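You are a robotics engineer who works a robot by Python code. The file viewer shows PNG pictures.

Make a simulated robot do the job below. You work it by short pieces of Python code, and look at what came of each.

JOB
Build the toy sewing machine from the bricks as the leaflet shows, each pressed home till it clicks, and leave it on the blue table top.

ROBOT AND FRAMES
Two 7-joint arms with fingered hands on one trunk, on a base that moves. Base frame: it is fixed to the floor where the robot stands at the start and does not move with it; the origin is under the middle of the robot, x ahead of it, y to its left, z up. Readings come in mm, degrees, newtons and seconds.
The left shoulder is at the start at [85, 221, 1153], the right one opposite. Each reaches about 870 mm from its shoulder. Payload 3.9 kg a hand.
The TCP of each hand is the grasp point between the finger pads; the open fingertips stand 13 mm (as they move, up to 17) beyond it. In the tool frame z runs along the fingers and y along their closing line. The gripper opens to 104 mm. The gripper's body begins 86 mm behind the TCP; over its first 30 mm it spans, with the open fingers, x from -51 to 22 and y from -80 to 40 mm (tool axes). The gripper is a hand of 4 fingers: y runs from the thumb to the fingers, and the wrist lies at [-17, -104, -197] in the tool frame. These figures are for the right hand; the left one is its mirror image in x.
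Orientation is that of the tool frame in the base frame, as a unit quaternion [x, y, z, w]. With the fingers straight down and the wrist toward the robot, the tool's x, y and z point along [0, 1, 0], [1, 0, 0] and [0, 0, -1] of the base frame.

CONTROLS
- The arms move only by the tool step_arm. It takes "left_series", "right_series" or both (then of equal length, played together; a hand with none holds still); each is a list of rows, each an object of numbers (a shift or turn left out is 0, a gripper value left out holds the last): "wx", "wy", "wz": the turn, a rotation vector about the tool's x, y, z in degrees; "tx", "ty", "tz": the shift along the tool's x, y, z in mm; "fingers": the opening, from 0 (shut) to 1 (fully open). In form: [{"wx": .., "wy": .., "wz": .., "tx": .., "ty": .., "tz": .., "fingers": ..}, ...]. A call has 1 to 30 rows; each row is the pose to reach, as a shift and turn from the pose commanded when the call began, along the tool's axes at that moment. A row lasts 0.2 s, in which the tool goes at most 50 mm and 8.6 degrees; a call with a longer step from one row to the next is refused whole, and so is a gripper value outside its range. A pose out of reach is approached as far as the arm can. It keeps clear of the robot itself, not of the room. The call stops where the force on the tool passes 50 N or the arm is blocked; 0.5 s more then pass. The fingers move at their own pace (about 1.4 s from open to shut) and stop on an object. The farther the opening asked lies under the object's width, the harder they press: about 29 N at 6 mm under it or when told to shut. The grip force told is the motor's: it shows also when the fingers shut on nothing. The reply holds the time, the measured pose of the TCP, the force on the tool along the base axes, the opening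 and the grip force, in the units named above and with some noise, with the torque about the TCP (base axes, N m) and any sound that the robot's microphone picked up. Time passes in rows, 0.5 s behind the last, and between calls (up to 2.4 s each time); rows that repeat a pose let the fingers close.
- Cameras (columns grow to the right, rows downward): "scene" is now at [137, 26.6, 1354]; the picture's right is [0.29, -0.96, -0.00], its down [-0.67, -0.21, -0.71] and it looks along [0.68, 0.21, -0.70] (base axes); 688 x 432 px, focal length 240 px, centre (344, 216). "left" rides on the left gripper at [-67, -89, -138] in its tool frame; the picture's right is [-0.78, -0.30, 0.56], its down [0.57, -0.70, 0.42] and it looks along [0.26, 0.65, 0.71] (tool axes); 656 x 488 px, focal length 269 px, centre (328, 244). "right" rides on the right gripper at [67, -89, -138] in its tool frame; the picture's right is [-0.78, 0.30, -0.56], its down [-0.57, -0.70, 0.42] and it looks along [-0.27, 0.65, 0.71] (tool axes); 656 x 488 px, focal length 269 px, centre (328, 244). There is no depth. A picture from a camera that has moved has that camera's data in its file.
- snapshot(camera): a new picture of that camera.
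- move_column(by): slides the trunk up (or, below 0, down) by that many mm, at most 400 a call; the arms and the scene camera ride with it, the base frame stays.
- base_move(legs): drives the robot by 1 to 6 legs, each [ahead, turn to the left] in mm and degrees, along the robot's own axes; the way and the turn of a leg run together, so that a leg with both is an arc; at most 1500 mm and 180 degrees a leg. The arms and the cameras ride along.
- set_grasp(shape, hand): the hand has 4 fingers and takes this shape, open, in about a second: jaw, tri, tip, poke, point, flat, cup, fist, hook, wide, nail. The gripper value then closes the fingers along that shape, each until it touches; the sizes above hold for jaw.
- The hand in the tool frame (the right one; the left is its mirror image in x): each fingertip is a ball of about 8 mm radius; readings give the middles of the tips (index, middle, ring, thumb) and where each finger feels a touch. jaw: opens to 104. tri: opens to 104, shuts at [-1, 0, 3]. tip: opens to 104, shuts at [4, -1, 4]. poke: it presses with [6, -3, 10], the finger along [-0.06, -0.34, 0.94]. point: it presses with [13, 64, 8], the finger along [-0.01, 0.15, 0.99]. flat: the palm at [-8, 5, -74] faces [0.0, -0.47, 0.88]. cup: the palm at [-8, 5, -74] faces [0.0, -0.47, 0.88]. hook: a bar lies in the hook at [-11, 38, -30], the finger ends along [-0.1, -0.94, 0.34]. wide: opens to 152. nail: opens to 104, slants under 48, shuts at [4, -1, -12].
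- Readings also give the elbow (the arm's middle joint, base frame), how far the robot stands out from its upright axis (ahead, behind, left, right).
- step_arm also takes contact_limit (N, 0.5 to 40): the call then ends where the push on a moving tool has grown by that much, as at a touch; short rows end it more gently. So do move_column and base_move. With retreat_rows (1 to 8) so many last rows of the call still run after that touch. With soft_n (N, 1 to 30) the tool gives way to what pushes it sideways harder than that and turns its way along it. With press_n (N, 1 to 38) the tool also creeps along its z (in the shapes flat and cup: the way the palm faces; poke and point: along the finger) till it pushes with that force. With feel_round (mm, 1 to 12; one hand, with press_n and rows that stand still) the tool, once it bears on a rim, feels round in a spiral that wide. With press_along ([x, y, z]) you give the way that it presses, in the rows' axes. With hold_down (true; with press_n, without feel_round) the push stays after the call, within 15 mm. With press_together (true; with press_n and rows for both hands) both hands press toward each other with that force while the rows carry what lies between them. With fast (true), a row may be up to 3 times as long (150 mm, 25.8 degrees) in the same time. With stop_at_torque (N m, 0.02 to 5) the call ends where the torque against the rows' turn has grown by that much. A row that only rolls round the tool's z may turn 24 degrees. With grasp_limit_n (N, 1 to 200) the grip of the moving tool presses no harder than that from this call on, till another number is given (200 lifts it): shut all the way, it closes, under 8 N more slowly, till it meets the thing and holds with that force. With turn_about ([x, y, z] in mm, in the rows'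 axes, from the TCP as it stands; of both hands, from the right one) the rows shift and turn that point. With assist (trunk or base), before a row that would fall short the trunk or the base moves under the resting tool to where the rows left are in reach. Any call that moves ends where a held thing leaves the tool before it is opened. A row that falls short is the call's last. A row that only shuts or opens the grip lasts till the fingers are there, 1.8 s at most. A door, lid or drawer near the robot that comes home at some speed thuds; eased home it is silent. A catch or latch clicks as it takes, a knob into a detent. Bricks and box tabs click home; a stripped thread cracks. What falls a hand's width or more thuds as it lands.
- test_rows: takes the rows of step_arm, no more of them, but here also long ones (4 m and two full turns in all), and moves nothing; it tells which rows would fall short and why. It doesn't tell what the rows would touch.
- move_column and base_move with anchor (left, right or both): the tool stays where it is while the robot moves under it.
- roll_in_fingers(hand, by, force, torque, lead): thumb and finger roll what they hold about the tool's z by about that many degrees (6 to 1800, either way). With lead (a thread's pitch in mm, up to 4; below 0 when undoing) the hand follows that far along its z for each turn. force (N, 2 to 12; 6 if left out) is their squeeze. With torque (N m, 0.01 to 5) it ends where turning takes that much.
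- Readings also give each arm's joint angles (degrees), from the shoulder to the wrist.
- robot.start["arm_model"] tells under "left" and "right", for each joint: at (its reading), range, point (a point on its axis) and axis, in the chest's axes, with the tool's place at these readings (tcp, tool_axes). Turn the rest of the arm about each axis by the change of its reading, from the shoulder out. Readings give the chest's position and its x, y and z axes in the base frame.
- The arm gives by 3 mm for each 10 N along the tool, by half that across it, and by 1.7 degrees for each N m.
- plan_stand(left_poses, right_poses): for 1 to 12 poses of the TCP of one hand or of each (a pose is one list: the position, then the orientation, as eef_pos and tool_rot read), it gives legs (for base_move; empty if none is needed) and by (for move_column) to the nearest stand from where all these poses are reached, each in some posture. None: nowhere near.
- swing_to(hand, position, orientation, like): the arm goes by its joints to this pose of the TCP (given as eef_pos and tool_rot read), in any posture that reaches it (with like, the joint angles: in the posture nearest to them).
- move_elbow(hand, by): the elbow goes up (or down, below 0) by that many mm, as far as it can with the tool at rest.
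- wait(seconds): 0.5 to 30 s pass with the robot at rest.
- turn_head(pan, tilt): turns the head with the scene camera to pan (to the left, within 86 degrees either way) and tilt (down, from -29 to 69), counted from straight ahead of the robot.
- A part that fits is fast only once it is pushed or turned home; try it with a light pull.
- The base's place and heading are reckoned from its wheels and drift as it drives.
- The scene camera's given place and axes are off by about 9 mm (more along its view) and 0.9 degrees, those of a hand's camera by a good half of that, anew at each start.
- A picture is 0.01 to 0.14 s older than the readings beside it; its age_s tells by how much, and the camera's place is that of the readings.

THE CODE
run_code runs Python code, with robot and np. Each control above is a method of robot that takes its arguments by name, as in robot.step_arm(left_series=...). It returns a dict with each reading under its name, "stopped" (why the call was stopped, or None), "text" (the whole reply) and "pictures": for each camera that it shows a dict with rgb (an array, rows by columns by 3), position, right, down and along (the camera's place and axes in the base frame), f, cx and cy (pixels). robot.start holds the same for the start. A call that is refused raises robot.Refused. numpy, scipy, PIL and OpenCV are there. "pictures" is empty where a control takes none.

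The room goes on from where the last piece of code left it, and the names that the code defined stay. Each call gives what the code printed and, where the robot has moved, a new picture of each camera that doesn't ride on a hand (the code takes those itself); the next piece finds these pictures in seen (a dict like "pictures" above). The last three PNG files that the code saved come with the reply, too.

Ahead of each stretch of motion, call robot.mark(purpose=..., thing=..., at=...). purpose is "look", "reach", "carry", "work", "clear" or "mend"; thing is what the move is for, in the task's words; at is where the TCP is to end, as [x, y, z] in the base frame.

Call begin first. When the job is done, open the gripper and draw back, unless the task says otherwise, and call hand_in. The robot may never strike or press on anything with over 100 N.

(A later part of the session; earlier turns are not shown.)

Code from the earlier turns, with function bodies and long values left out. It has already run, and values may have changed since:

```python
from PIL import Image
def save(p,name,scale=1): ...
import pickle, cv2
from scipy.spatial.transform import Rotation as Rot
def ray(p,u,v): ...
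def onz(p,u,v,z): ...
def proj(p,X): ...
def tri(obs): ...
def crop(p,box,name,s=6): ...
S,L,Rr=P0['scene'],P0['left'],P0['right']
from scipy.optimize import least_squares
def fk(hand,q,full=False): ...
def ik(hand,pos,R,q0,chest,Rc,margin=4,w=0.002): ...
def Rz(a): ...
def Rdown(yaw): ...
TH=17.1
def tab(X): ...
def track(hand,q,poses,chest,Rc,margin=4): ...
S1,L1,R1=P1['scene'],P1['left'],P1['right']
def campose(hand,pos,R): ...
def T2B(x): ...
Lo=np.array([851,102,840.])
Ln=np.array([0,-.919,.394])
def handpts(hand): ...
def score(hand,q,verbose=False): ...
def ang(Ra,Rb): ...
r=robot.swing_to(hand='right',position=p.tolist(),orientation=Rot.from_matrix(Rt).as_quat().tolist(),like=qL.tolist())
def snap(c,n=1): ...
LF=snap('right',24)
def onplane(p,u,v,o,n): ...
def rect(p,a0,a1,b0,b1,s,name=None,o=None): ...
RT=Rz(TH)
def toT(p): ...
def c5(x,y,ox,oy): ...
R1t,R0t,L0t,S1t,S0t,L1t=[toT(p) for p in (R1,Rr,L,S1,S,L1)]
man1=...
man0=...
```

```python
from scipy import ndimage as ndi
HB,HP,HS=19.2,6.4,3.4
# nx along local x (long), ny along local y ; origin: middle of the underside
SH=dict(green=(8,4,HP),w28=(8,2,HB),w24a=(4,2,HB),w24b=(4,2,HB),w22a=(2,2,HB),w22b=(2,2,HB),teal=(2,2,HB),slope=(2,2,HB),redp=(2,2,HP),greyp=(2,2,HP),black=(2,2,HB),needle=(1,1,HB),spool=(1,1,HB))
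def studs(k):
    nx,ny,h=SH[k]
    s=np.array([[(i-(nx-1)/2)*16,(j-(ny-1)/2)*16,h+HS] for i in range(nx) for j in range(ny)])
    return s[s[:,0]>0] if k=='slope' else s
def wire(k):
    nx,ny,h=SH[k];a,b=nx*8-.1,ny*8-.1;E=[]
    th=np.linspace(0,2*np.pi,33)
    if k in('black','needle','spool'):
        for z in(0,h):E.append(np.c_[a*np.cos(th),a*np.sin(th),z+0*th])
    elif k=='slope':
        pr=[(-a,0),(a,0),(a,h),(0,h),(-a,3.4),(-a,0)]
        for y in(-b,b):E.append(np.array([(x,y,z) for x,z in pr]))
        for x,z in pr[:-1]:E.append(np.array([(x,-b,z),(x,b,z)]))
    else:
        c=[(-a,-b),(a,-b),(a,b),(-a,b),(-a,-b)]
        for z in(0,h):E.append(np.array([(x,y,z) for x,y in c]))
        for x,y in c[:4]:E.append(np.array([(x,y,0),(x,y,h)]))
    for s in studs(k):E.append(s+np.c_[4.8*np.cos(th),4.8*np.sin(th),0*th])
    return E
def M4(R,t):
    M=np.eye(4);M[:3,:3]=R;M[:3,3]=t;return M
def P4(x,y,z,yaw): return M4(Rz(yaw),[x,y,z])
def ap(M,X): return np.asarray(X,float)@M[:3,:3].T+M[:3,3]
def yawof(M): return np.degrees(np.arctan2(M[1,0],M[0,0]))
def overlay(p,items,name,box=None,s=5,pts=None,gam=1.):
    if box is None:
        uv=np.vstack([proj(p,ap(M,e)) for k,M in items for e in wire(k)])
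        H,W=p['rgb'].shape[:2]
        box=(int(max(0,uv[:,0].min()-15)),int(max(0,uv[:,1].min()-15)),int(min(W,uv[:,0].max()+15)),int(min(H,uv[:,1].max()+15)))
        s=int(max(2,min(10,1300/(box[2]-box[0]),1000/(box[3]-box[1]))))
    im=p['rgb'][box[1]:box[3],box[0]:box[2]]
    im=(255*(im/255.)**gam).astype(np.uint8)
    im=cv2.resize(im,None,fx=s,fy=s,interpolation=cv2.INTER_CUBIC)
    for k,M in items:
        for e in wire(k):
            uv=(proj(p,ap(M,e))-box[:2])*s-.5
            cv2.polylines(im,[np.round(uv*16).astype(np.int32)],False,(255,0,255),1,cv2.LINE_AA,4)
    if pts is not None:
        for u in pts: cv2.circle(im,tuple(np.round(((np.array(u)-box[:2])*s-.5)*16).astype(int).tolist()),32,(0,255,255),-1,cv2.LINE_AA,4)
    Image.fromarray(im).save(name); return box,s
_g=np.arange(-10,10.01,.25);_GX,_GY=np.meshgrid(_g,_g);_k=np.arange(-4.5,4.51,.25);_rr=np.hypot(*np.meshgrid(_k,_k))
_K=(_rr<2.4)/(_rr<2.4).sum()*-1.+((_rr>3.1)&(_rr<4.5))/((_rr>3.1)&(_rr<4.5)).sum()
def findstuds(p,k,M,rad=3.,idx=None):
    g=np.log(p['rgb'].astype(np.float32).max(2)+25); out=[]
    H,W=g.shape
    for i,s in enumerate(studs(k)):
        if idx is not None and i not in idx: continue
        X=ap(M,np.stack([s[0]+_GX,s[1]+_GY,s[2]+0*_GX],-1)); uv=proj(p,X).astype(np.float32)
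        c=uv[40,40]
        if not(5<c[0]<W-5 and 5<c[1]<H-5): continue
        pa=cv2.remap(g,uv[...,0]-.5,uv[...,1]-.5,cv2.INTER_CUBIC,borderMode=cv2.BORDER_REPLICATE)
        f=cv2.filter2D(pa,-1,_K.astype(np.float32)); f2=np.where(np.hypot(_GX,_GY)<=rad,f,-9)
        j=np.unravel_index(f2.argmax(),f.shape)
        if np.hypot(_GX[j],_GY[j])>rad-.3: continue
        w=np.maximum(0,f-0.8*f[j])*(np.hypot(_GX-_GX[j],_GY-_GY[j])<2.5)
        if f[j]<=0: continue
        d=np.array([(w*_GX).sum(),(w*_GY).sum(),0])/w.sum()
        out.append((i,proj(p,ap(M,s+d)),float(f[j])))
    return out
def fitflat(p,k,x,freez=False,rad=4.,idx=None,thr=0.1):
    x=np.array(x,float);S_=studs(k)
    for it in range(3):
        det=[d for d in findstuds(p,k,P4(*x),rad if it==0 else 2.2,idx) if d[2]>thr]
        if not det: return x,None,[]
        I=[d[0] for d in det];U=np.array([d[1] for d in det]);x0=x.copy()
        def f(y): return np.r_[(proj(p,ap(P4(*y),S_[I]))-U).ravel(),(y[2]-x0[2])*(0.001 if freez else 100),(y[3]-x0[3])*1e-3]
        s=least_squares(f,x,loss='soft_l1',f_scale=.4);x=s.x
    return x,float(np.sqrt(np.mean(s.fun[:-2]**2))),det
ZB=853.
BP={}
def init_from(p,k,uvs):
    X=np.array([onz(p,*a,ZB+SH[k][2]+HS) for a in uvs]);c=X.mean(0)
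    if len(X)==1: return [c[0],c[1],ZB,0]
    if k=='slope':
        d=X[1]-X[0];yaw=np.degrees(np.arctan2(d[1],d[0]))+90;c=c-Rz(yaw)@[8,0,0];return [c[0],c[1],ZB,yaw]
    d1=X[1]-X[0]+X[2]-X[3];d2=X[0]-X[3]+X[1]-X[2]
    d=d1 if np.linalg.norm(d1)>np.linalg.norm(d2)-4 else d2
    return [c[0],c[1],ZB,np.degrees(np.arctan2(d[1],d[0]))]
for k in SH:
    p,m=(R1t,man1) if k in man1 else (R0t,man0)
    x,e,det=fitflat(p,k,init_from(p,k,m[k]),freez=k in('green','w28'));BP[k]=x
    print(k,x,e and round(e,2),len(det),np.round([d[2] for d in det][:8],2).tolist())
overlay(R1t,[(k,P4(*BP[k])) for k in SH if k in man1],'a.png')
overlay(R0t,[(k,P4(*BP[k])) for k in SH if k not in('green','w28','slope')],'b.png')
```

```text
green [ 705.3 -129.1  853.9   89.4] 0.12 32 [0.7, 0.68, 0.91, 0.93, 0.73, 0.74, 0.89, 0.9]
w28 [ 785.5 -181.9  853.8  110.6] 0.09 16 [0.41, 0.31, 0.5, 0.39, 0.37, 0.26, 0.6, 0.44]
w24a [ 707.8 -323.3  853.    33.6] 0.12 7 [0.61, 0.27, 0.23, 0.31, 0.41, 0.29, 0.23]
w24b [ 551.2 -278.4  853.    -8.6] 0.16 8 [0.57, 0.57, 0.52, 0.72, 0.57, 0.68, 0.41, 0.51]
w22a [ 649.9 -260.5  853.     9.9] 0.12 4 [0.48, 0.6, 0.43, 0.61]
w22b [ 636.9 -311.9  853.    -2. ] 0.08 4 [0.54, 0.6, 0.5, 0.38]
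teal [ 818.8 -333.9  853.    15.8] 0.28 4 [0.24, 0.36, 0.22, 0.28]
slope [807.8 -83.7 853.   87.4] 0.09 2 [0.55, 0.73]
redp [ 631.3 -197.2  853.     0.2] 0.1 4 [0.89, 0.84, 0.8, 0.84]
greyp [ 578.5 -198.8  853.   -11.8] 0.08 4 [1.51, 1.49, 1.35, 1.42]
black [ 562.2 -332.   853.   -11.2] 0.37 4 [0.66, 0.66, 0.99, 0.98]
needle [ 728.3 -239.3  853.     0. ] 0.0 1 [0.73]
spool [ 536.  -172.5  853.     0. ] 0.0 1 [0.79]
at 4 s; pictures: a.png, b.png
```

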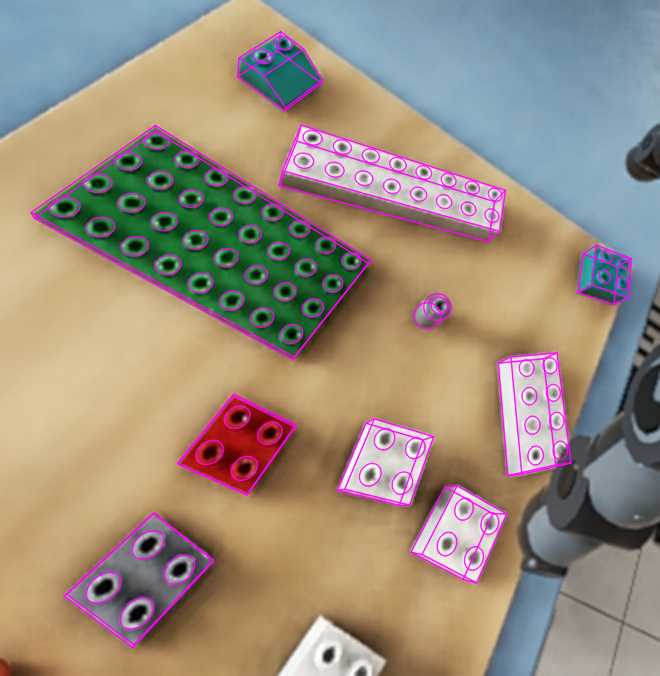

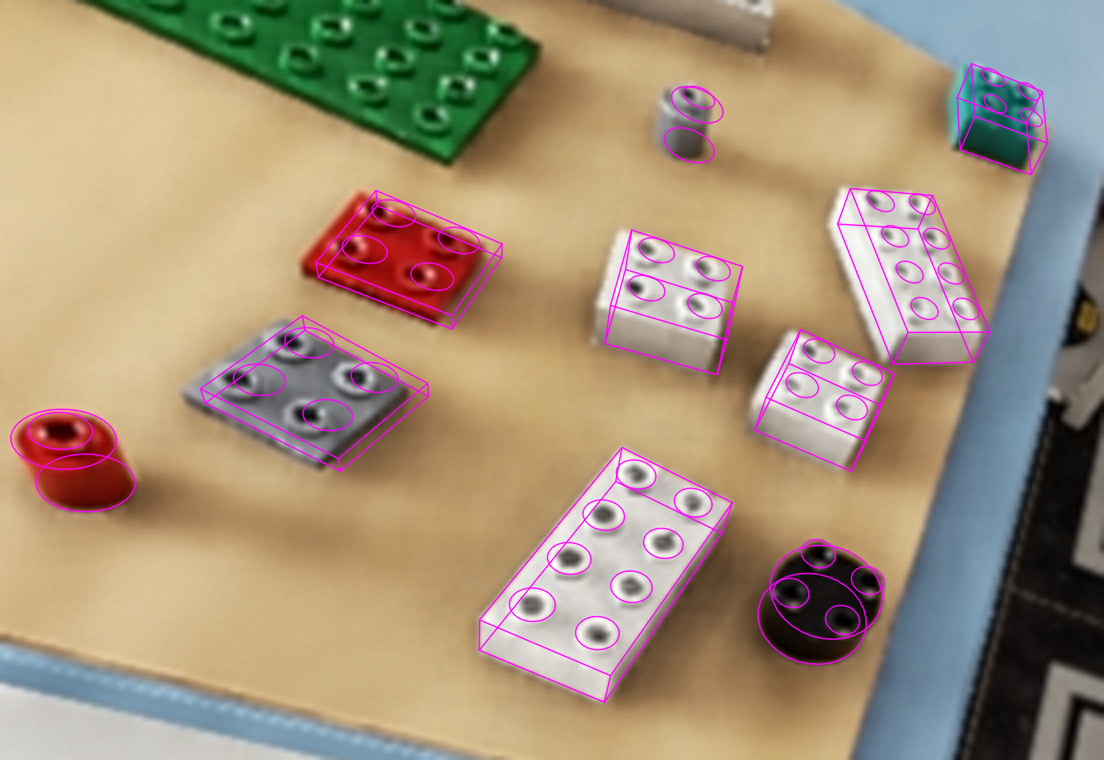

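```python
chest=np.array(r['chest position']);Rc=np.array(r['chest axes']).T
def ikT(hand,X,R,q0,dz=0,w=0.01): return ik(hand,RT@np.array(X,float),RT@R,np.array(q0,float),chest+[0,0,dz],Rc,w=w)
plan=[('w24b',-8.6),('w24a',-56.4),('w22a',10),('w22b',-2),('greyp',-12),('greyp',78),('redp',0),('redp',90),('needle',0),('teal',16),('w28',21),('slope',-3),('black',-11),('spool',0)]
tg=[(k,np.r_[BP[k][:2],868],y) for k,y in plan]+[('pl',[705,-97,875],89),('pl',[705,-97,875],-90),('pl',[705,-177,990],0),('pl',[705,-81,990],0),('fin',[790,40,950],0)]
for dz in (0,60):
  print(dz)
  for k,X,y in tg:
    q,e=ikT('right',X,Rdown(y),[40,60,-58,115,30,-65,70],dz)
    qa,ea=ikT('right',X,Rdown(y),[50,65,-50,105,-130,60,-120],dz)
    print(k,y,np.round(q),round(e,1),'|',np.round(qa),round(ea,1))
```

```text
0
w24b -8.6 [ -9. -19.  -4. 140. -21. -95.  -7.] 9.4 | [  40.  106.  -54.  140. -129.   54. -103.] 0.0
w24a -56.4 [ 38.  65. -50. 116.  35. -99. 109.] 0.0 | [  50.   70.  -50.  102. -135.   93.  -84.] 0.0
w22a 10 [ 30.  90. -52. 134.  40. -50.  63.] 0.0 | [  41.   91.  -52.  118. -115.   46. -140.] 0.0
w22b -2 [ 22.  98. -48. 136.  37. -49.  75.] 0.0 | [  40.   99.  -53.  120. -118.   45. -127.] 0.0
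greyp -12 [ -2.  26. -29. 140.  -6. -99.  47.] 0.0 | [  43.   81.  -50.  136. -135.   78.  -98.] 0.0
greyp 78 [ 21.  81. -30. 132.  97. -55. -32.] 0.0 | [ 119.   78. -143.  126. -115.    6. -168.] 74.6
redp 0 [ 26.  71. -48. 138.  28. -74.  73.] 0.0 | [  45.   79.  -51.  125. -130.   66. -116.] 0.0
redp 90 [ 36.  71. -38. 116. 104. -66. -48.] 0.0 | [ 115.   59. -143.   97. -160.  -41. -118.] 48.0
needle 0 [ 39.  71. -53. 119.  39. -64.  65.] 0.0 | [  48.   73.  -51.  103. -124.   59. -133.] 0.0
teal 16 [ 44.  67. -48.  92.  66. -50.  19.] 0.0 | [  75.   75.  -90.   78.  -90.   32. -168.] 25.4
w28 21 [ 49.  60. -56. 104.  51. -55.  38.] 0.0 | [  52.   59.  -51.   85. -112.   53. -166.] 0.0
slope -3 [ 57.  39. -62.  94.  34. -75.  70.] 0.0 | [  64.   42.  -57.   79. -135.   70. -126.] 0.0
black -11 [-62. 108.  28. 140.  28. -45.  92.] 12.9 | [  42.  114.  -59.  135. -125.   44. -108.] 0.0
spool 0 [-21. -19. -30. 140. -32. -90.  -1.] 6.6 | [  21.   72.  -28.  140. -137.   81. -117.] 9.9
pl 89 [ 49.  49. -44.  99.  92. -71. -40.] 0.0 | [ 121.   36. -143.   84. -160.  -41.  -99.] 0.0
pl -90 [  84.   33.  -87.   92.   79. -111.  165.] 0.0 | [  84.   31.  -81.   70. -110.  111.  -37.] 0.0
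pl 0 [ 51.  68. -46. 128.  51. -83.  67.] 0.0 | [  60.   71.  -45.  110. -117.   77. -129.] 0.0
pl 0 [ 60.  51. -53. 122.  44. -93.  74.] 0.0 | [  69.   55.  -51.  106. -124.   86. -120.] 0.0
fin 0 [ 70.  25. -62.  88.  38. -85.  72.] 0.0 | [  77.   27.  -56.   73. -134.   80. -123.] 0.0
60
w24b -8.6 [-22.  25. -15. 140.  -1. -79.  32.] 0.0 | [  33.   97.  -56.  136. -142.   55.  -98.] 0.0
w24a -56.4 [ 33.  60. -52. 110.  27. -95. 109.] 0.0 | [  45.   66.  -52.   99. -141.   89.  -82.] 0.0
w22a 10 [ 26.  83. -57. 128.  29. -47.  65.] 0.0 | [  39.   85.  -56.  114. -125.   42. -136.] 0.0
w22b -2 [ 22.  90. -56. 130.  25. -47.  79.] 0.0 | [  36.   92.  -56.  117. -128.   43. -123.] 0.0
greyp -12 [ 22.  70. -61. 140.  11. -80.  92.] 0.0 | [  37.   75.  -54.  132. -146.   75.  -97.] 0.0
greyp 78 [ 20.  77. -38. 128.  89. -51. -35.] 0.0 | [ 112.   66. -143.  113. -160.  -18. -119.] 28.0
redp 0 [ 27.  70. -59. 132.  19. -67.  78.] 0.0 | [  40.   75.  -55.  121. -139.   62. -114.] 0.0
redp 90 [ 32.  67. -42. 112.  99. -62. -52.] 0.0 | [ 110.   55. -143.   96. -160.  -36. -121.] 27.3
needle 0 [ 36.  66. -58. 114.  31. -59.  67.] 0.0 | [  45.   69.  -55.  100. -130.   54. -131.] 0.0
teal 16 [ 42.  63. -52.  87.  62. -44.  20.] 0.0 | [  72.   70.  -95.   73.  -90.   25. -168.] 24.4
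w28 21 [ 47.  57. -61.  99.  46. -49.  40.] 0.0 | [  53.   58.  -59.   81. -112.   44. -164.] 0.0
slope -3 [ 54.  36. -66.  88.  29. -68.  72.] 0.0 | [  60.   38.  -59.   76. -140.   64. -125.] 0.0
black -11 [  5. 103. -50. 140.  12. -47. 100.] 0.0 | [  34.  104.  -59.  131. -139.   45. -101.] 0.0
spool 0 [-18.  22. -34. 140. -12. -83.  35.] 0.0 | [  35.   78.  -56.  139. -148.   71. -102.] 0.0
pl 89 [ 46.  47. -48.  96.  90. -66. -45.] 0.0 | [ 112.   34. -141.   79. -160.  -38. -103.] 0.0
pl -90 [  74.   29.  -84.   87.   68. -111.  164.] 0.0 | [  73.   27.  -73.   66. -123.  111.  -39.] 0.0
pl 0 [ 46.  66. -51. 127.  42. -78.  69.] 0.0 | [  55.   70.  -49.  110. -123.   72. -126.] 0.0
pl 0 [ 54.  50. -58. 121.  36. -88.  76.] 0.0 | [  63.   54.  -54.  106. -130.   81. -118.] 0.0
fin 0 [ 66.  24. -66.  86.  34. -79.  74.] 0.0 | [  72.   26.  -58.   71. -138.   75. -122.] 0.0
at 4 s; pictures: none, as the robot has not moved
```

```python
X=np.array([546,-278,940.]);Rg=Rdown(81.4)
qg,e=ikT('right',X,Rg,[25,85,-35,130,90,-40,-30]);print(qg,e)
qn=np.array(r['right_joint angles'])
for t in np.linspace(0,1,11):
    p,Rt,pts=fk('right',qn+(qg-qn)*t,True); p=chest+Rc@p; Rt=Rc@Rt
    H=(p+handpts('right')@Rt.T)@RT
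    print(tab(p),H[:,2].min().round(),((H-Lo)@Ln).min().round(),'elb',tab(chest+Rc@pts[3]),'wr',tab(chest+Rc@pts[5]),np.round(RT.T@Rt[:,2],2))
def quatT(R): return Rot.from_matrix(RT@R).as_quat().tolist()
print(robot.plan_stand(right_poses=[(RT@X).tolist()+quatT(Rg),(RT@(X-[0,0,72])).tolist()+quatT(Rg)])['text'])
```

```text
[ 31.2 112.3 -34.3 131.8 138.  -51.  -60.3] 0.005236707185747739
[ 848.5   42.9 1053.9] 952.0 69.0 elb [ 478.2 -330.1 1033.3] wr [ 769.7 -161.5 1097.4] [0.3 0.9 0.3]
[ 871.8  -27.2 1134.6] 1015.0 152.0 elb [ 463.6 -369.6 1040.6] wr [ 763.2 -221.9 1122.3] [0.5 0.7 0.5]
[ 890.4 -108.6 1192.8] 1070.0 247.0 elb [ 444.8 -406.1 1051.5] wr [ 751.4 -276.2 1143.3] [0.6 0.5 0.6]
[ 904.  -189.2 1222.4] 1111.0 336.0 elb [ 422.5 -438.6 1066.3] wr [ 736.  -322.3 1159.9] [0.8 0.2 0.6]
[ 911.  -258.2 1221.7] 1107.0 391.0 elb [ 397.5 -466.6 1084.8] wr [ 717.9 -358.6 1171.8] [0.9 0.  0.5]
[ 907.1 -308.1 1192.8] 1088.0 419.0 elb [ 370.8 -489.2 1106.8] wr [ 697.8 -384.6 1178.6] [ 1.  -0.1  0.2]
[ 885.7 -335.6 1141.7] 1068.0 429.0 elb [ 343.3 -506.2 1132. ] wr [ 675.5 -400.3 1180. ] [ 1.  -0.2 -0.1]
[ 840.1 -341.8 1077.7] 1048.0 421.0 elb [ 315.8 -517.1 1159.9] wr [ 650.3 -406.6 1175.8] [ 0.9 -0.2 -0.4]
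[ 766.1 -330.8 1013.5] 986.0 387.0 elb [ 289.1 -521.6 1190. ] wr [ 621.2 -404.8 1166.3] [ 0.7 -0.1 -0.7]
[ 665.1 -308.   963.3] 941.0 346.0 elb [ 264.2 -519.8 1221.5] wr [ 586.9 -396.6 1152.7] [ 0.4 -0.1 -0.9]
[ 546. -278.  940.] 928.0 312.0 elb [ 241.6 -511.7 1253.6] wr [ 547.  -383.7 1136.7] [-0. -0. -1.]
legs: []
by: 0.0
at 4 s; pictures: scene
```

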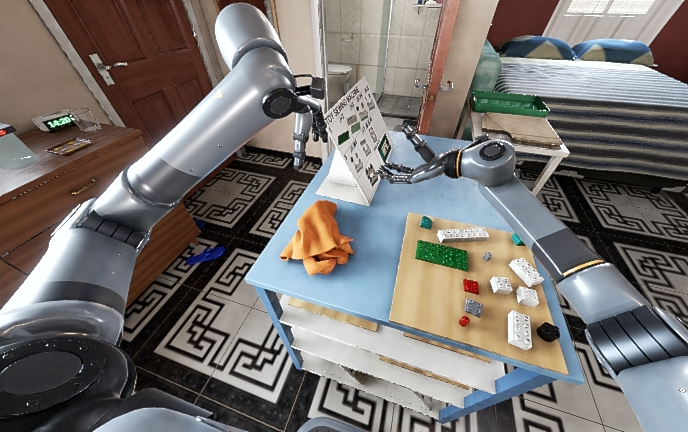

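```python
def mark(purpose,thing,X): robot.mark(purpose=purpose,thing=thing,at=(RT@np.array(X,float)).round(1).tolist())
def toolM(r,hand='right'): return M4(RT.T@Rot.from_quat(r[hand+'_tool_rot']).as_matrix(),RT.T@np.array(r[hand+'_eef_pos']))
def brief(r,hand='right'):
    M=toolM(r,hand)
    print('t',r['t'],'stop',r['stopped'],'| tcp',M[:3,3].round(1),'yaw',round(np.degrees(np.arctan2(M[1,1],M[0,1])),2),'z',np.round(M[:2,2]*57.3,2),'F',(RT.T@np.array(r[hand+'_wrist_force'])).round(1),'M',np.round(RT.T@np.array(r[hand+'_moment']),2).tolist(),'open',r[hand+'_opening'],'gf',r[hand+'_gripper_force'],'q',np.round(r[hand+'_joint angles']))
    print('   tips',r[hand+'_fingertips'])
    known=('t:','left_','right_','trunk travel','robot x','stands out','chest ','head pan')
    for l in r['text'].split('\n'):
        if not l.startswith(known) or 'touch' in l: print('   >',l)
mark('reach','white 2x4 brick',X)
r=robot.set_grasp(shape='tri',hand='right');brief(r)
try:
    r=robot.swing_to(hand='right',position=(RT@X).tolist(),orientation=quatT(Rg),like=qg.tolist());brief(r)
except robot.Refused as e: print('refused',e)
VIEWS=[]
def view(c='right',n=4,tag=''):
    rs=[robot.snapshot(camera=c) for i in range(n)]
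    ps=[x['pictures'][c] for x in rs]
    p=dict(ps[-1]); p['rgb']=np.clip(np.mean([q['rgb'].astype(float) for q in ps],0)+.5,0,255).astype(np.uint8)
    for k in ('position','right','down','along'): p[k]=np.mean([q[k] for q in ps],0)
    p=toT(p);p['cam']=c;p['tag']=tag;p['rs']=[{k:v for k,v in x.items() if k!='pictures'} for x in rs]
    VIEWS.append(p);return p
v=view();save(v,'right.png',2);print([ (x.get('right_eef_pos'),x.get('t')) for x in v['rs']],v['position'])
```

```text
t 5.3 stop None | tcp [ 847.6   41.1 1055.5] yaw 85.32 z [17.7 51.9] F [0.8 0.8 0.4] M [0.03, 0.0, -0.01] open 103.5 gf 0.0 q [ 56.  32. -40.  62. -65.  51. -61.]
   tips [[12.0, 59.2, 3.0], [-11.5, 59.4, 4.1], [-29.6, -7.1, -51.3], [0.4, -61.0, 1.0]]
t 10.1 stop None | tcp [ 545.9 -278.3  940.9] yaw 81.39 z [ 0.3 -0.1] F [-0.2  0.6  0.1] M [-0.02, -0.02, -0.02] open 103.4 gf 0.1 q [ 33. 112. -36. 132. 137. -51. -60.]
   tips [[12.0, 59.2, 3.0], [-11.5, 59.4, 4.1], [-30.2, -6.7, -54.1], [0.4, -61.0, 1.0]]
[(None, None), (None, None), (None, None), (None, None)] [ 466.6 -356.  1075.9]
at 10 s; pictures: scene, right.png
```

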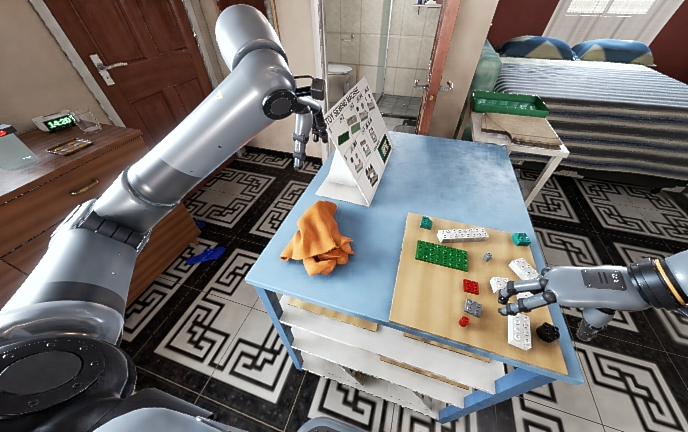

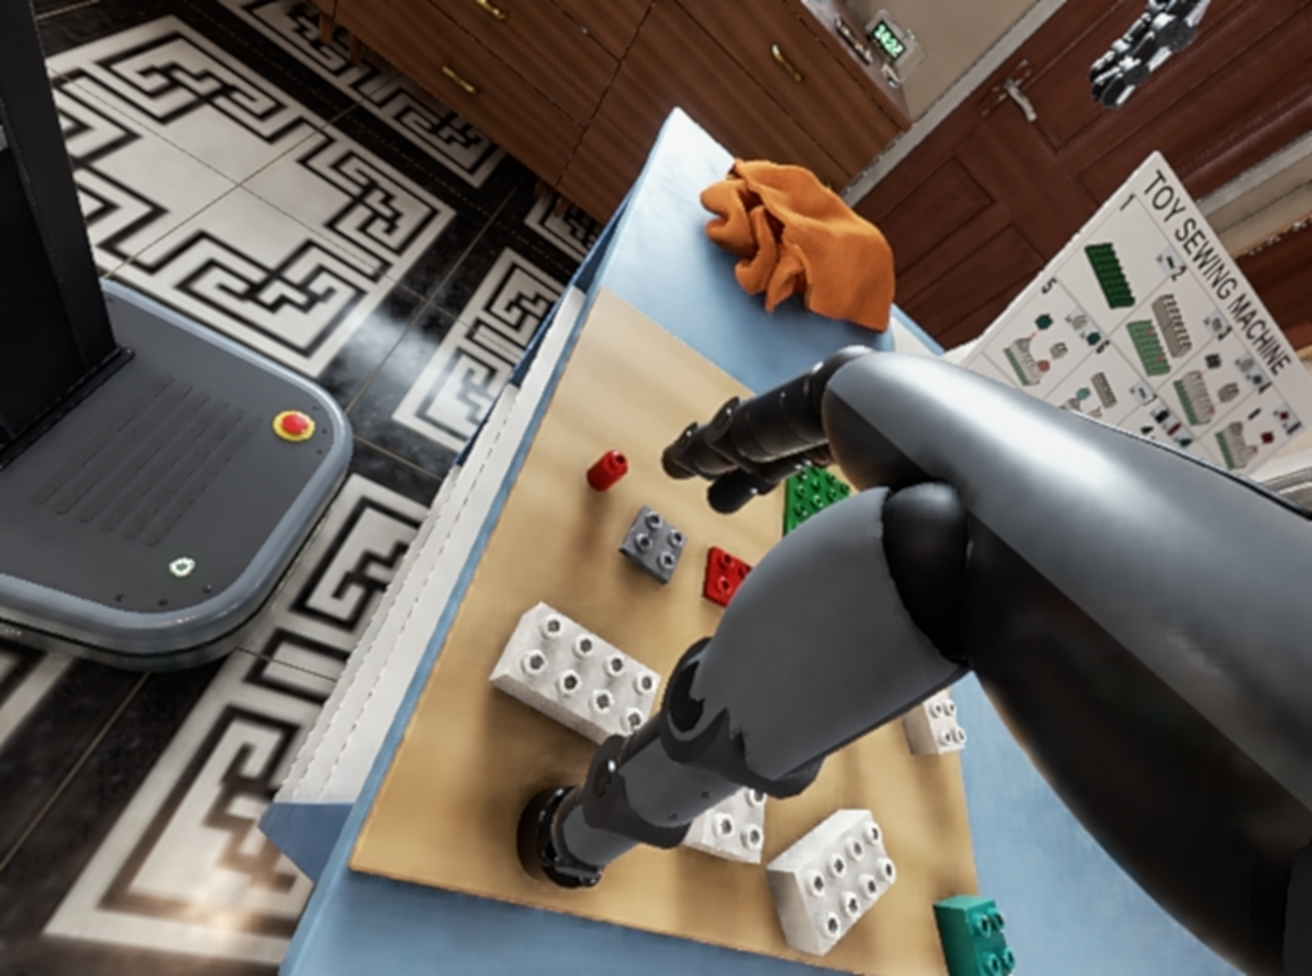

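```python
print(v['rs'][0])
overlay(v,[(k,P4(*BP[k])) for k in ['w24b','greyp','spool','w24a','teal','redp','w22b']],'a.png',box=(235,210,535,488),s=4)
```

```text
{'stopped': None, 'text': 'taken', 'taken': ''}
at 10 s; pictures: a.png
```

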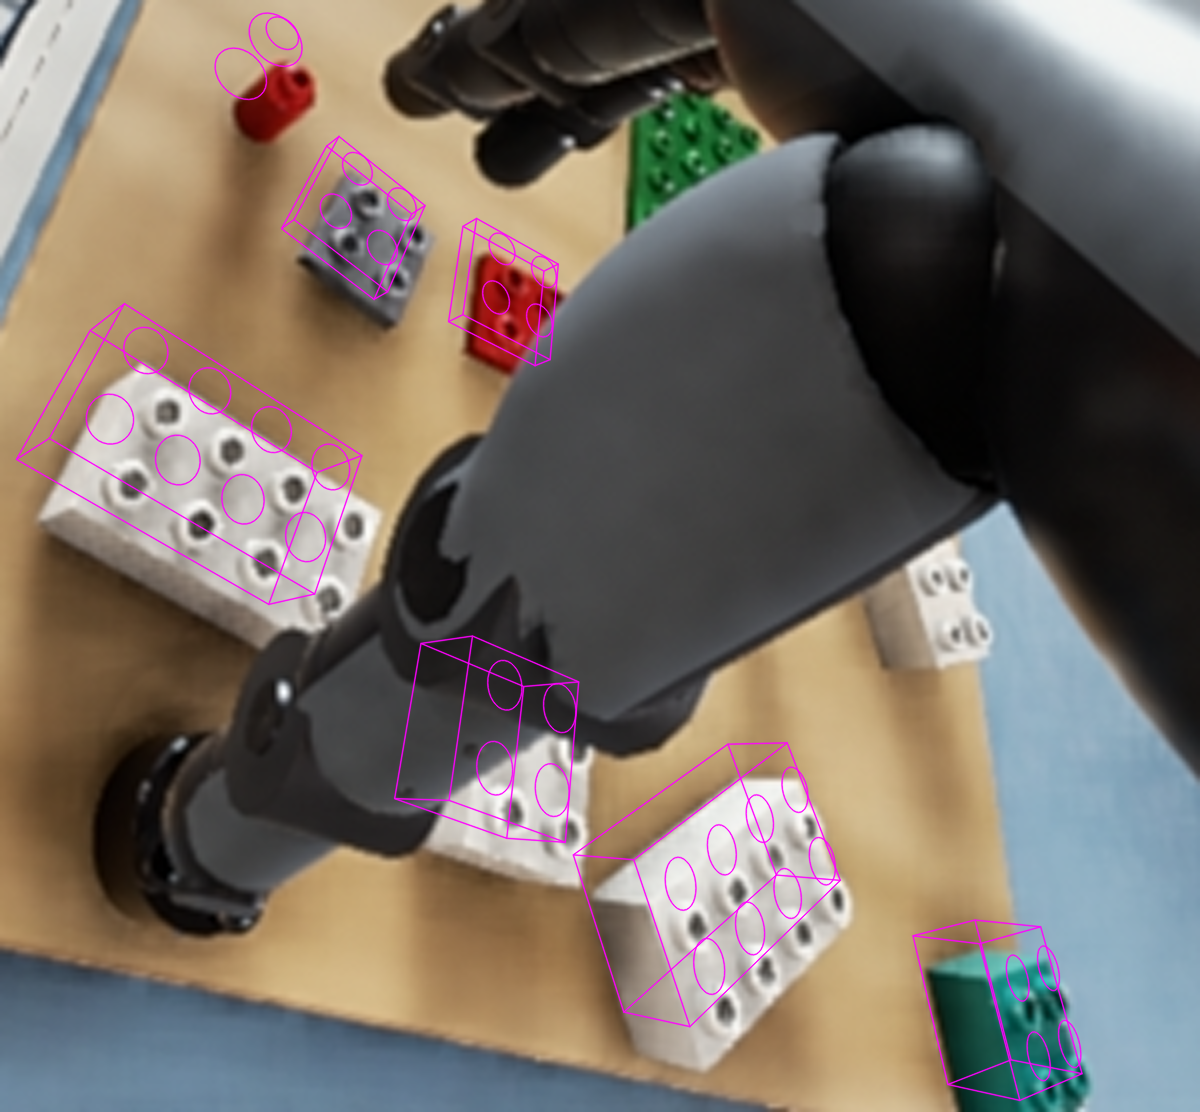

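```python
def Cof(p):
    C=np.array([p['right'],p['down'],p['along']]).T;U,_,Vt=np.linalg.svd(C);return U@Vt
def corr(p,m,odo=None,jit=None):
    C=Cof(p);pos=np.array(p['position'])+C@m[:3];C=C@Rot.from_rotvec(np.radians(m[3:6])).as_matrix()
    if jit is not None: pos=pos+jit[:3];C=Rot.from_rotvec(np.radians(jit[3:])).as_matrix()@C
    if odo is not None: Rr_=Rz(odo[2]);pos=Rr_@pos+[odo[0],odo[1],0];C=Rr_@C
    q=dict(p);q.update(position=pos,right=C[:,0],down=C[:,1],along=C[:,2]);return q
OBS=[]   # (view, objname, kind, idx, uv, sigma)
def addobs(p,name,k,det,sig=.2):
    if det: OBS.append((p,name,k,[d[0] for d in det],np.array([d[1] for d in det]),sig))
for p,c,ep in ((R1t,'right',1),(R0t,'right',0),(L0t,'left',0),(L1t,'left',1),(S1t,'scene',1),(S0t,'scene',0)): p['cam']=c;p['ep']=ep
def shifted(p,k,x,uv_from,uv_to):
    x=np.array(x,float);z=x[2]+SH[k][2]+HS;x[:2]+=(onz(p,*uv_to,z)-onz(p,*uv_from,z))[:2];return x
for k in man1:
    x,e,det=fitflat(R1t,k,BP[k]); addobs(R1t,k,k,det if k!='w24a' else [d for d in det if d[2]>.25],.2 if k!='teal' else .5)
for k in man0:
    x,e,det=fitflat(R0t,k,init_from(R0t,k,man0[k])); 
    x2=x.copy(); x2[3]=BP[k][3]; x,e,det=fitflat(R0t,k,x2); addobs(R0t,k,k,det,.2 if k!='black' else .5)
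c4=lambda x,y:(x/4+235,y/4+210)
for k,a,b in [('w24b',(145,350),(167,412)),('greyp',(357,167),(368,201)),('spool',(282,33),(297,79)),('w24a',(681,884),(696,925))]:
    x,e,det=fitflat(v,k,shifted(v,k,BP[k],c4(*a),c4(*b)));print(k,x,e,len(det));addobs(v,k,k,det)
MOUNT={c:np.zeros(6) for c in('right','left','scene')};ODO=np.zeros(3);ZOBS=[]
OBJ={k:BP[k].copy() for k in BP}
def ba(jt=0.4,jr=0.08,verbose=True):
    global ODO,ZB
    names=sorted({o[1] for o in OBS});vs=[];
    for o in OBS:
        if not any(o[0] is w for w in vs): vs.append(o[0])
    vi=[[i for i,w in enumerate(vs) if w is o[0]][0] for o in OBS]
    cams=['right','left','scene'];n0=22;n1=n0+3*len(names)
    x0=np.r_[np.concatenate([MOUNT[c] for c in cams]),ODO,ZB,np.concatenate([OBJ[n][[0,1,3]] for n in names]),np.zeros(6*len(vs))]
    def f(x):
        cv=[corr(w,x[6*cams.index(w['cam']):][:6],x[18:21] if w.get('ep',1)==0 else None,x[n1+6*i:][:6]) for i,w in enumerate(vs)]
        res=[]
        for o,i in zip(OBS,vi):
            a=x[n0+3*names.index(o[1]):][:3]
            pts=studs(o[2])[o[3]] if isinstance(o[2],str) else o[2]
            res.append(((proj(cv[i],ap(P4(a[0],a[1],x[21],a[2]),pts))-o[4])/o[5]).ravel())
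        pri=[x[:6]/([3.5]*3+[.35]*3),x[6:12]/([3.5]*3+[.35]*3),x[12:18]/([7]*3+[.6]*3),x[18:21]/[4,4,.4],(x[n1:].reshape(-1,6)/([jt]*3+[jr]*3)).ravel(),(x[n0+2:n1:3]-x0[n0+2:n1:3])*.01,[(x[21]-z)/s for z,s in ZOBS]]
        return np.concatenate(res+pri)
    s=least_squares(f,x0,loss='soft_l1',f_scale=2.);x=s.x
    sd=np.sqrt(np.diag(np.linalg.pinv(s.jac.T@s.jac)))
    for i,c in enumerate(cams):MOUNT[c]=x[6*i:6*i+6]
    ODO=x[18:21];ZB=x[21]
    for i,n in enumerate(names):a=x[n0+3*i:][:3];OBJ[n]=np.array([a[0],a[1],ZB,a[2]])
    if verbose:
        with np.printoptions(precision=2):
            print('mount',MOUNT['right'],'sd',sd[:6]);print('left',MOUNT['left'],'odo',ODO,'ZB',round(ZB,2),round(sd[21],2),'rms',np.sqrt(np.mean(s.fun**2)).round(2))
            print('jit',np.abs(x[n1:].reshape(-1,6)).max(0))
    return x,sd
x,sd=ba()
for k in OBJ:print(k,OBJ[k])
def cv_(p): return corr(p,MOUNT[p['cam']],ODO if p.get('ep',1)==0 else None)
overlay(cv_(v),[(k,P4(*OBJ[k])) for k in ['w24b','greyp','spool','w24a','teal','redp','w22b','black','green','w28']],'a.png',box=(235,210,535,488),s=4)
```

```text
w24b [ 559.6 -288.3  853.    -8.5] 0.09896366533406076 8
greyp [ 584.6 -205.7  853.   -11.2] 0.1678031164435638 4
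spool [ 544.6 -182.7  853.     0. ] 4.19186037285775e-10 1
w24a [ 712.8 -330.3  853.    33.6] 0.10462337175439938 8
mount [ 1.4  -5.95  4.42 -0.14  0.01 -0.22] sd [2.41 2.01 3.12 0.2  0.16 0.24]
left [-0. -0. -0. -0.  0. -0.] odo [ 3.07 -1.76  0.07] ZB 853.37 4.26 rms 0.58
jit [0.04 0.04 0.27 0.03 0.03 0.02]
green [ 711.8 -128.8  853.4   89.5]
w28 [ 792.1 -181.5  853.4  110.7]
w24a [ 714.4 -322.9  853.4   33.7]
w24b [ 560.2 -281.2  853.4   -8.4]
w22a [ 656.5 -260.2  853.4   10.1]
w22b [ 643.6 -311.5  853.4   -1.8]
teal [ 825.3 -333.2  853.4   15.8]
slope [813.5 -83.7 853.4  87.5]
redp [ 637.8 -197.   853.4    0.2]
greyp [ 585.1 -198.6  853.4  -11.7]
black [ 571.4 -334.6  853.4  -11.1]
needle [ 734.7 -238.8  853.4   -0. ]
spool [ 544.8 -175.9  853.4   -0. ]
at 10 s; pictures: a.png
```

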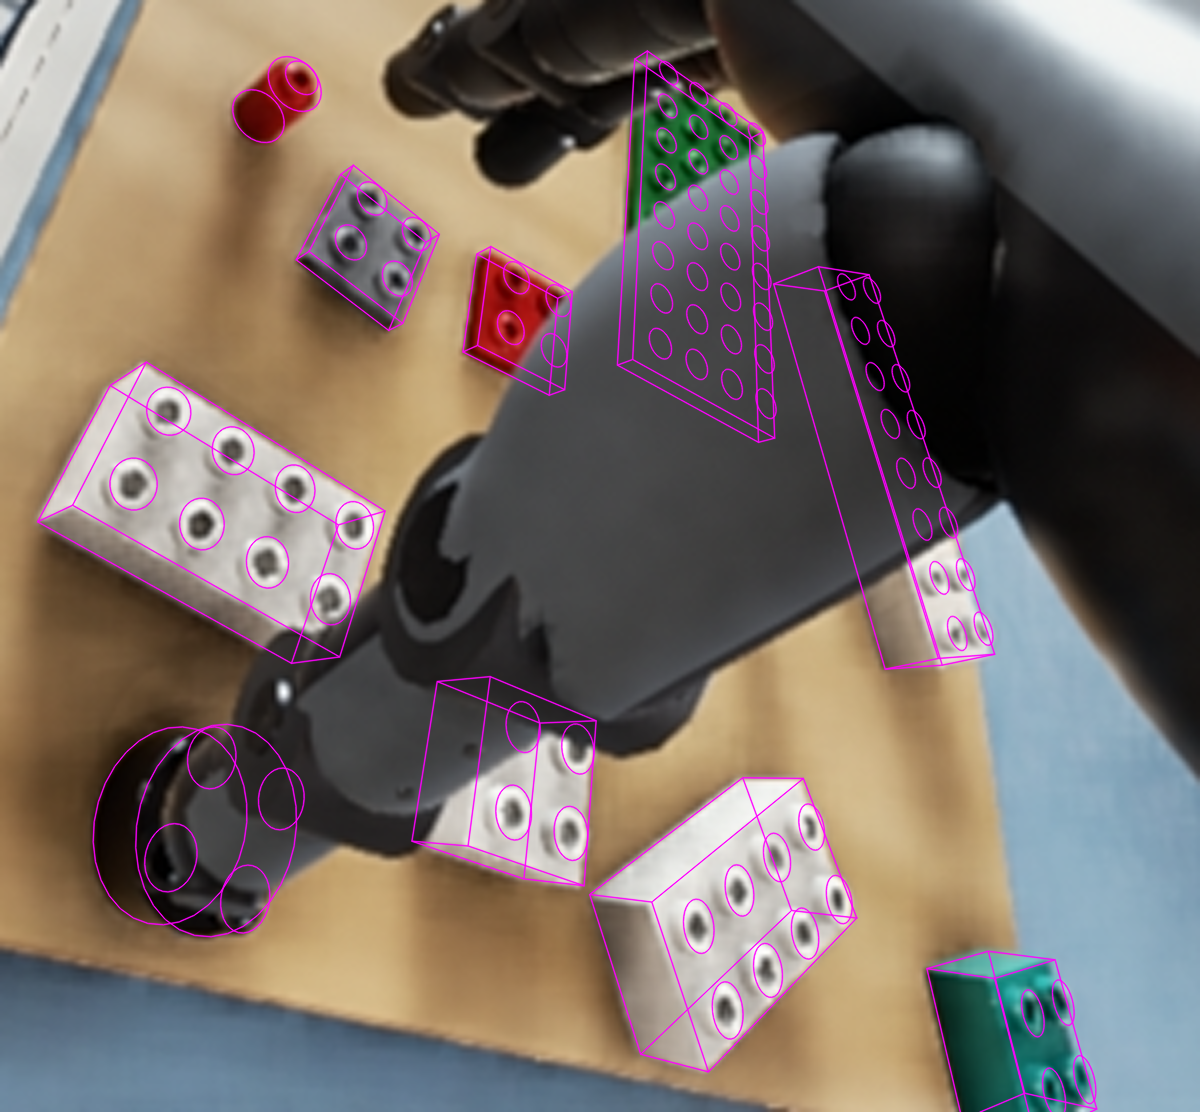

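```python
def tipoverlay(p,r,name,box=(260,200,400,460),s=5,hand='right'):
    M=toolM(r,hand);q=cv_(p)
    im=cv2.resize((255*(p['rgb'][box[1]:box[3],box[0]:box[2]]/255.)**.55).astype(np.uint8),None,fx=s,fy=s,interpolation=cv2.INTER_CUBIC)
    for t in r[hand+'_fingertips']:
        X=ap(M,t);d=X-q['position'];d/=np.linalg.norm(d);a=np.cross(d,[0,0,1.]);a/=np.linalg.norm(a);b=np.cross(d,a)
        th=np.linspace(0,2*np.pi,40);uv=(proj(q,X+8*np.outer(np.cos(th),a)+8*np.outer(np.sin(th),b))-box[:2])*s-.5
        cv2.polylines(im,[np.round(uv*16).astype(np.int32)],False,(0,255,0),1,cv2.LINE_AA,4)
    Image.fromarray(im).save(name)
tipoverlay(v,r,'a.png',box=(320,200,400,270),s=12)
tipoverlay(R1t,dict(right_tool_rot=[0.591,0.807,0,0],right_eef_pos=[740.8,-50.8,1046.8],right_fingertips=[[12.0,59.2,3.0],[-11.5,59.4,4.1],[-35.2,59.4,0.0],[0.4,-61.0,1.0]]),'b.png',box=(260,200,420,450),s=5)
print(ap(np.linalg.inv(toolM(r)),v['position']),np.round(toolM(r)[:3,:3].T@Cof(v),4).tolist())
```

```text
[  65.9  -88.8 -135.4] [[-0.7766, -0.5725, -0.2628], [0.2977, -0.7012, 0.6478], [-0.5552, 0.4249, 0.715]]
at 10 s; pictures: a.png, b.png
```

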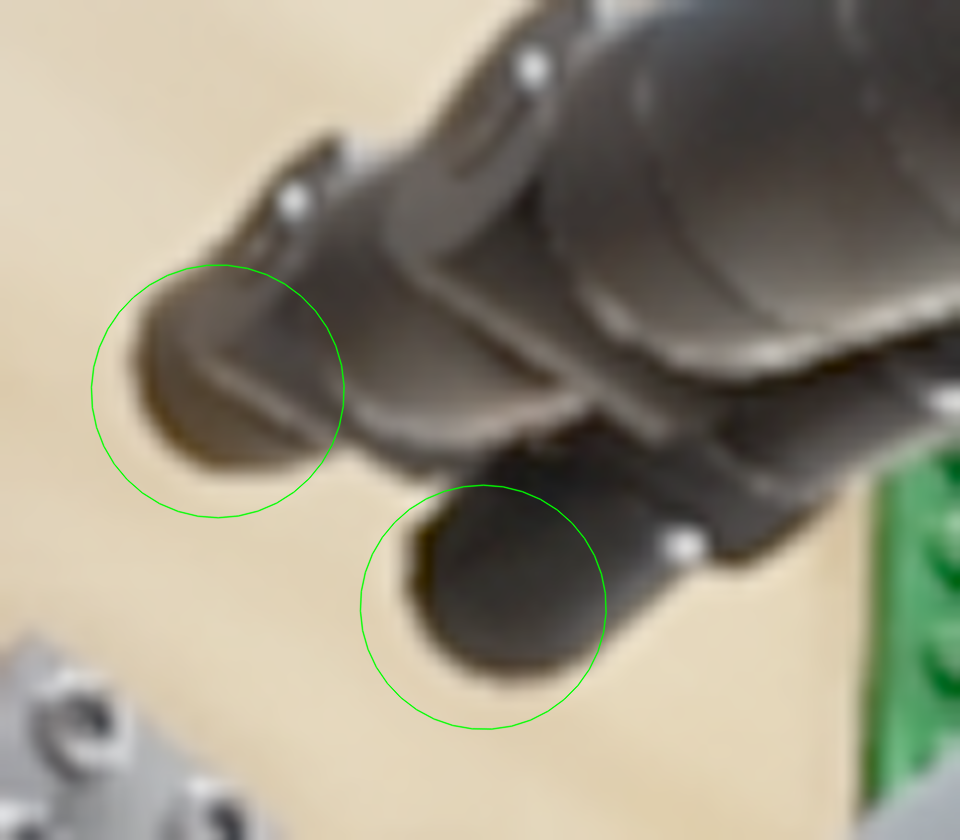

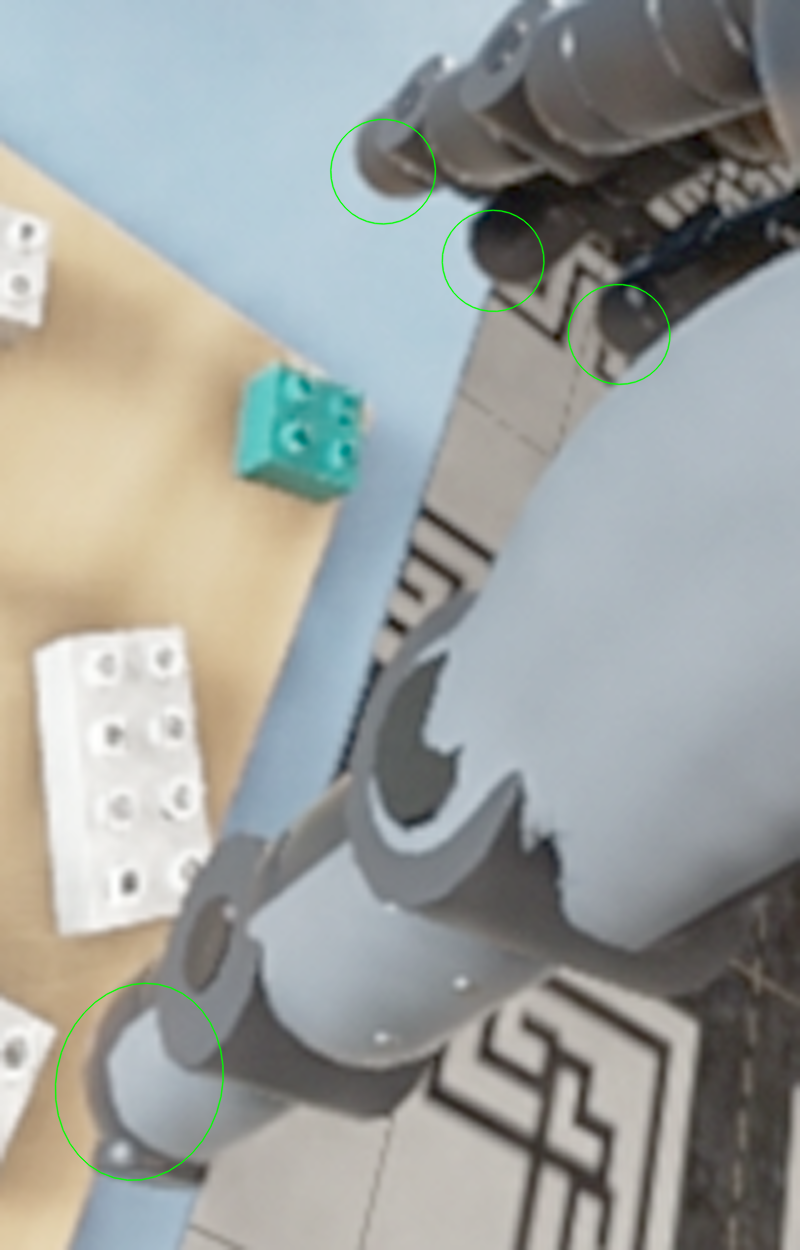

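```python
from scipy.interpolate import CubicSpline, PchipInterpolator
from scipy.spatial.transform import Slerp
ZOBS=[(849,1.0)];x,sd=ba()
CMD={'right':M4(Rg,X),'left':toolM(r,'left')};FING={'right':1.,'left':1.}
def rel(M0,M,f=None):
    D=np.linalg.inv(M0)@M;w=np.degrees(Rot.from_matrix(D[:3,:3]).as_rotvec())
    d=dict(wx=w[0],wy=w[1],wz=w[2],tx=D[0,3],ty=D[1,3],tz=D[2,3]);d={k:round(float(a),3) for k,a in d.items()}
    if f is not None:d['fingers']=round(float(f),4)
    return d
def G(x,y,z,yaw): return M4(Rdown(yaw),[x,y,z])
def path(M0,wps,vmax=32.,wmax=6.5,nmin=3,rspan=(0,1)):
    """smooth path through the waypoints (positions), orientation of the last one; eased in and out"""
    Ms=[M0]+[w if np.ndim(w)==2 else M4(np.eye(3),w) for w in wps];P=np.array([m[:3,3] for m in Ms])
    d=np.r_[0,np.cumsum(np.maximum(1e-3,np.linalg.norm(np.diff(P,axis=0),axis=1)))];sp=PchipInterpolator(d/d[-1],P)
    rv=Rot.from_matrix(M0[:3,:3].T@Ms[-1][:3,:3]).as_rotvec()
    for n in range(nmin,31):
        t=np.arange(1,n+1)/n;s=.75*t*t*(3-2*t)+.25*t
        u=np.clip((s-rspan[0])/(rspan[1]-rspan[0]),0,1)
        out=[M4(M0[:3,:3]@Rot.from_rotvec(rv*b).as_matrix(),sp(a)) for a,b in zip(s,u)]
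        al=[M0]+out
        if max(np.linalg.norm(a[:3,3]-b[:3,3]) for a,b in zip(al,al[1:]))<=vmax and max(ang(a[:3,:3],b[:3,:3]) for a,b in zip(al,al[1:]))<=wmax: break
    return out
def run(poses,f=None,hand='right',show=True,**kw):
    global r
    fs=f if isinstance(f,(list,np.ndarray)) else [f]*len(poses)
    rows=[rel(CMD[hand],M,a) for M,a in zip(poses,fs)]
    r=robot.step_arm(**{hand+'_series':rows},**kw)
    if fs[-1] is not None: FING[hand]=fs[-1]
    CMD[hand]=poses[-1] if not r['stopped'] and 'press_n' not in kw else toolM(r,hand)
    if show: brief(r,hand)
    return r
def test(poses,hand='right'):
    t=robot.test_rows(**{hand+'_series':[rel(CMD[hand],M) for M in poses]})['text'];print(t);return t
b=OBJ['w24b'];print(b)
gy=b[3]+90;gc=b[:3]+Rz(b[3])@[-3.5,0.5,0]
pre=G(gc[0],gc[1],ZB+47,gy)
ps=path(CMD['right'],[pre],vmax=11)
test(ps+[G(gc[0],gc[1],ZB+18,gy)])
mark('reach','white 2x4 brick',[gc[0],gc[1],ZB+20])
run(ps,0.40)
v=view(tag='pre w24b');save(v,'right.png',2);print(ap(np.linalg.inv(toolM(r)),v['position']))
```

```text
mount [-0.88 -4.24  7.41 -0.15  0.02 -0.21] sd [0.78 1.   1.05 0.19 0.16 0.24]
left [ 0. -0.  0. -0. -0. -0.] odo [ 3.06 -1.71  0.07] ZB 849.21 0.99 rms 0.59
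jit [0.04 0.04 0.26 0.03 0.03 0.02]
[ 560.2 -281.2  849.2   -8.4]
every row is in reach
right fingertips at the last pose, as now bent (base frame): [[594.0, -48.0, 864.0], [616.0, -43.0, 863.0], [645.0, -107.0, 921.0], [624.0, -163.0, 866.0]]
t 11.8 stop None | tcp [ 557.1 -279.3  895.3] yaw 81.39 z [0.2 0.1] F [-0.2 -0.8  0.7] M [0.02, 0.02, 0.02] open 40.0 gf 0.0 q [ 30. 105. -39. 130. 128. -49. -59.]
   tips [[8.4, 26.7, 3.9], [-11.2, 28.1, 4.7], [-29.9, -7.2, -54.8], [0.0, -29.7, 2.8]]
   > right joints allow a turn about the tool's z of: [30.0, -160.0]
[  67.6  -89.2 -138.8]
at 12 s; pictures: scene, right.png
```

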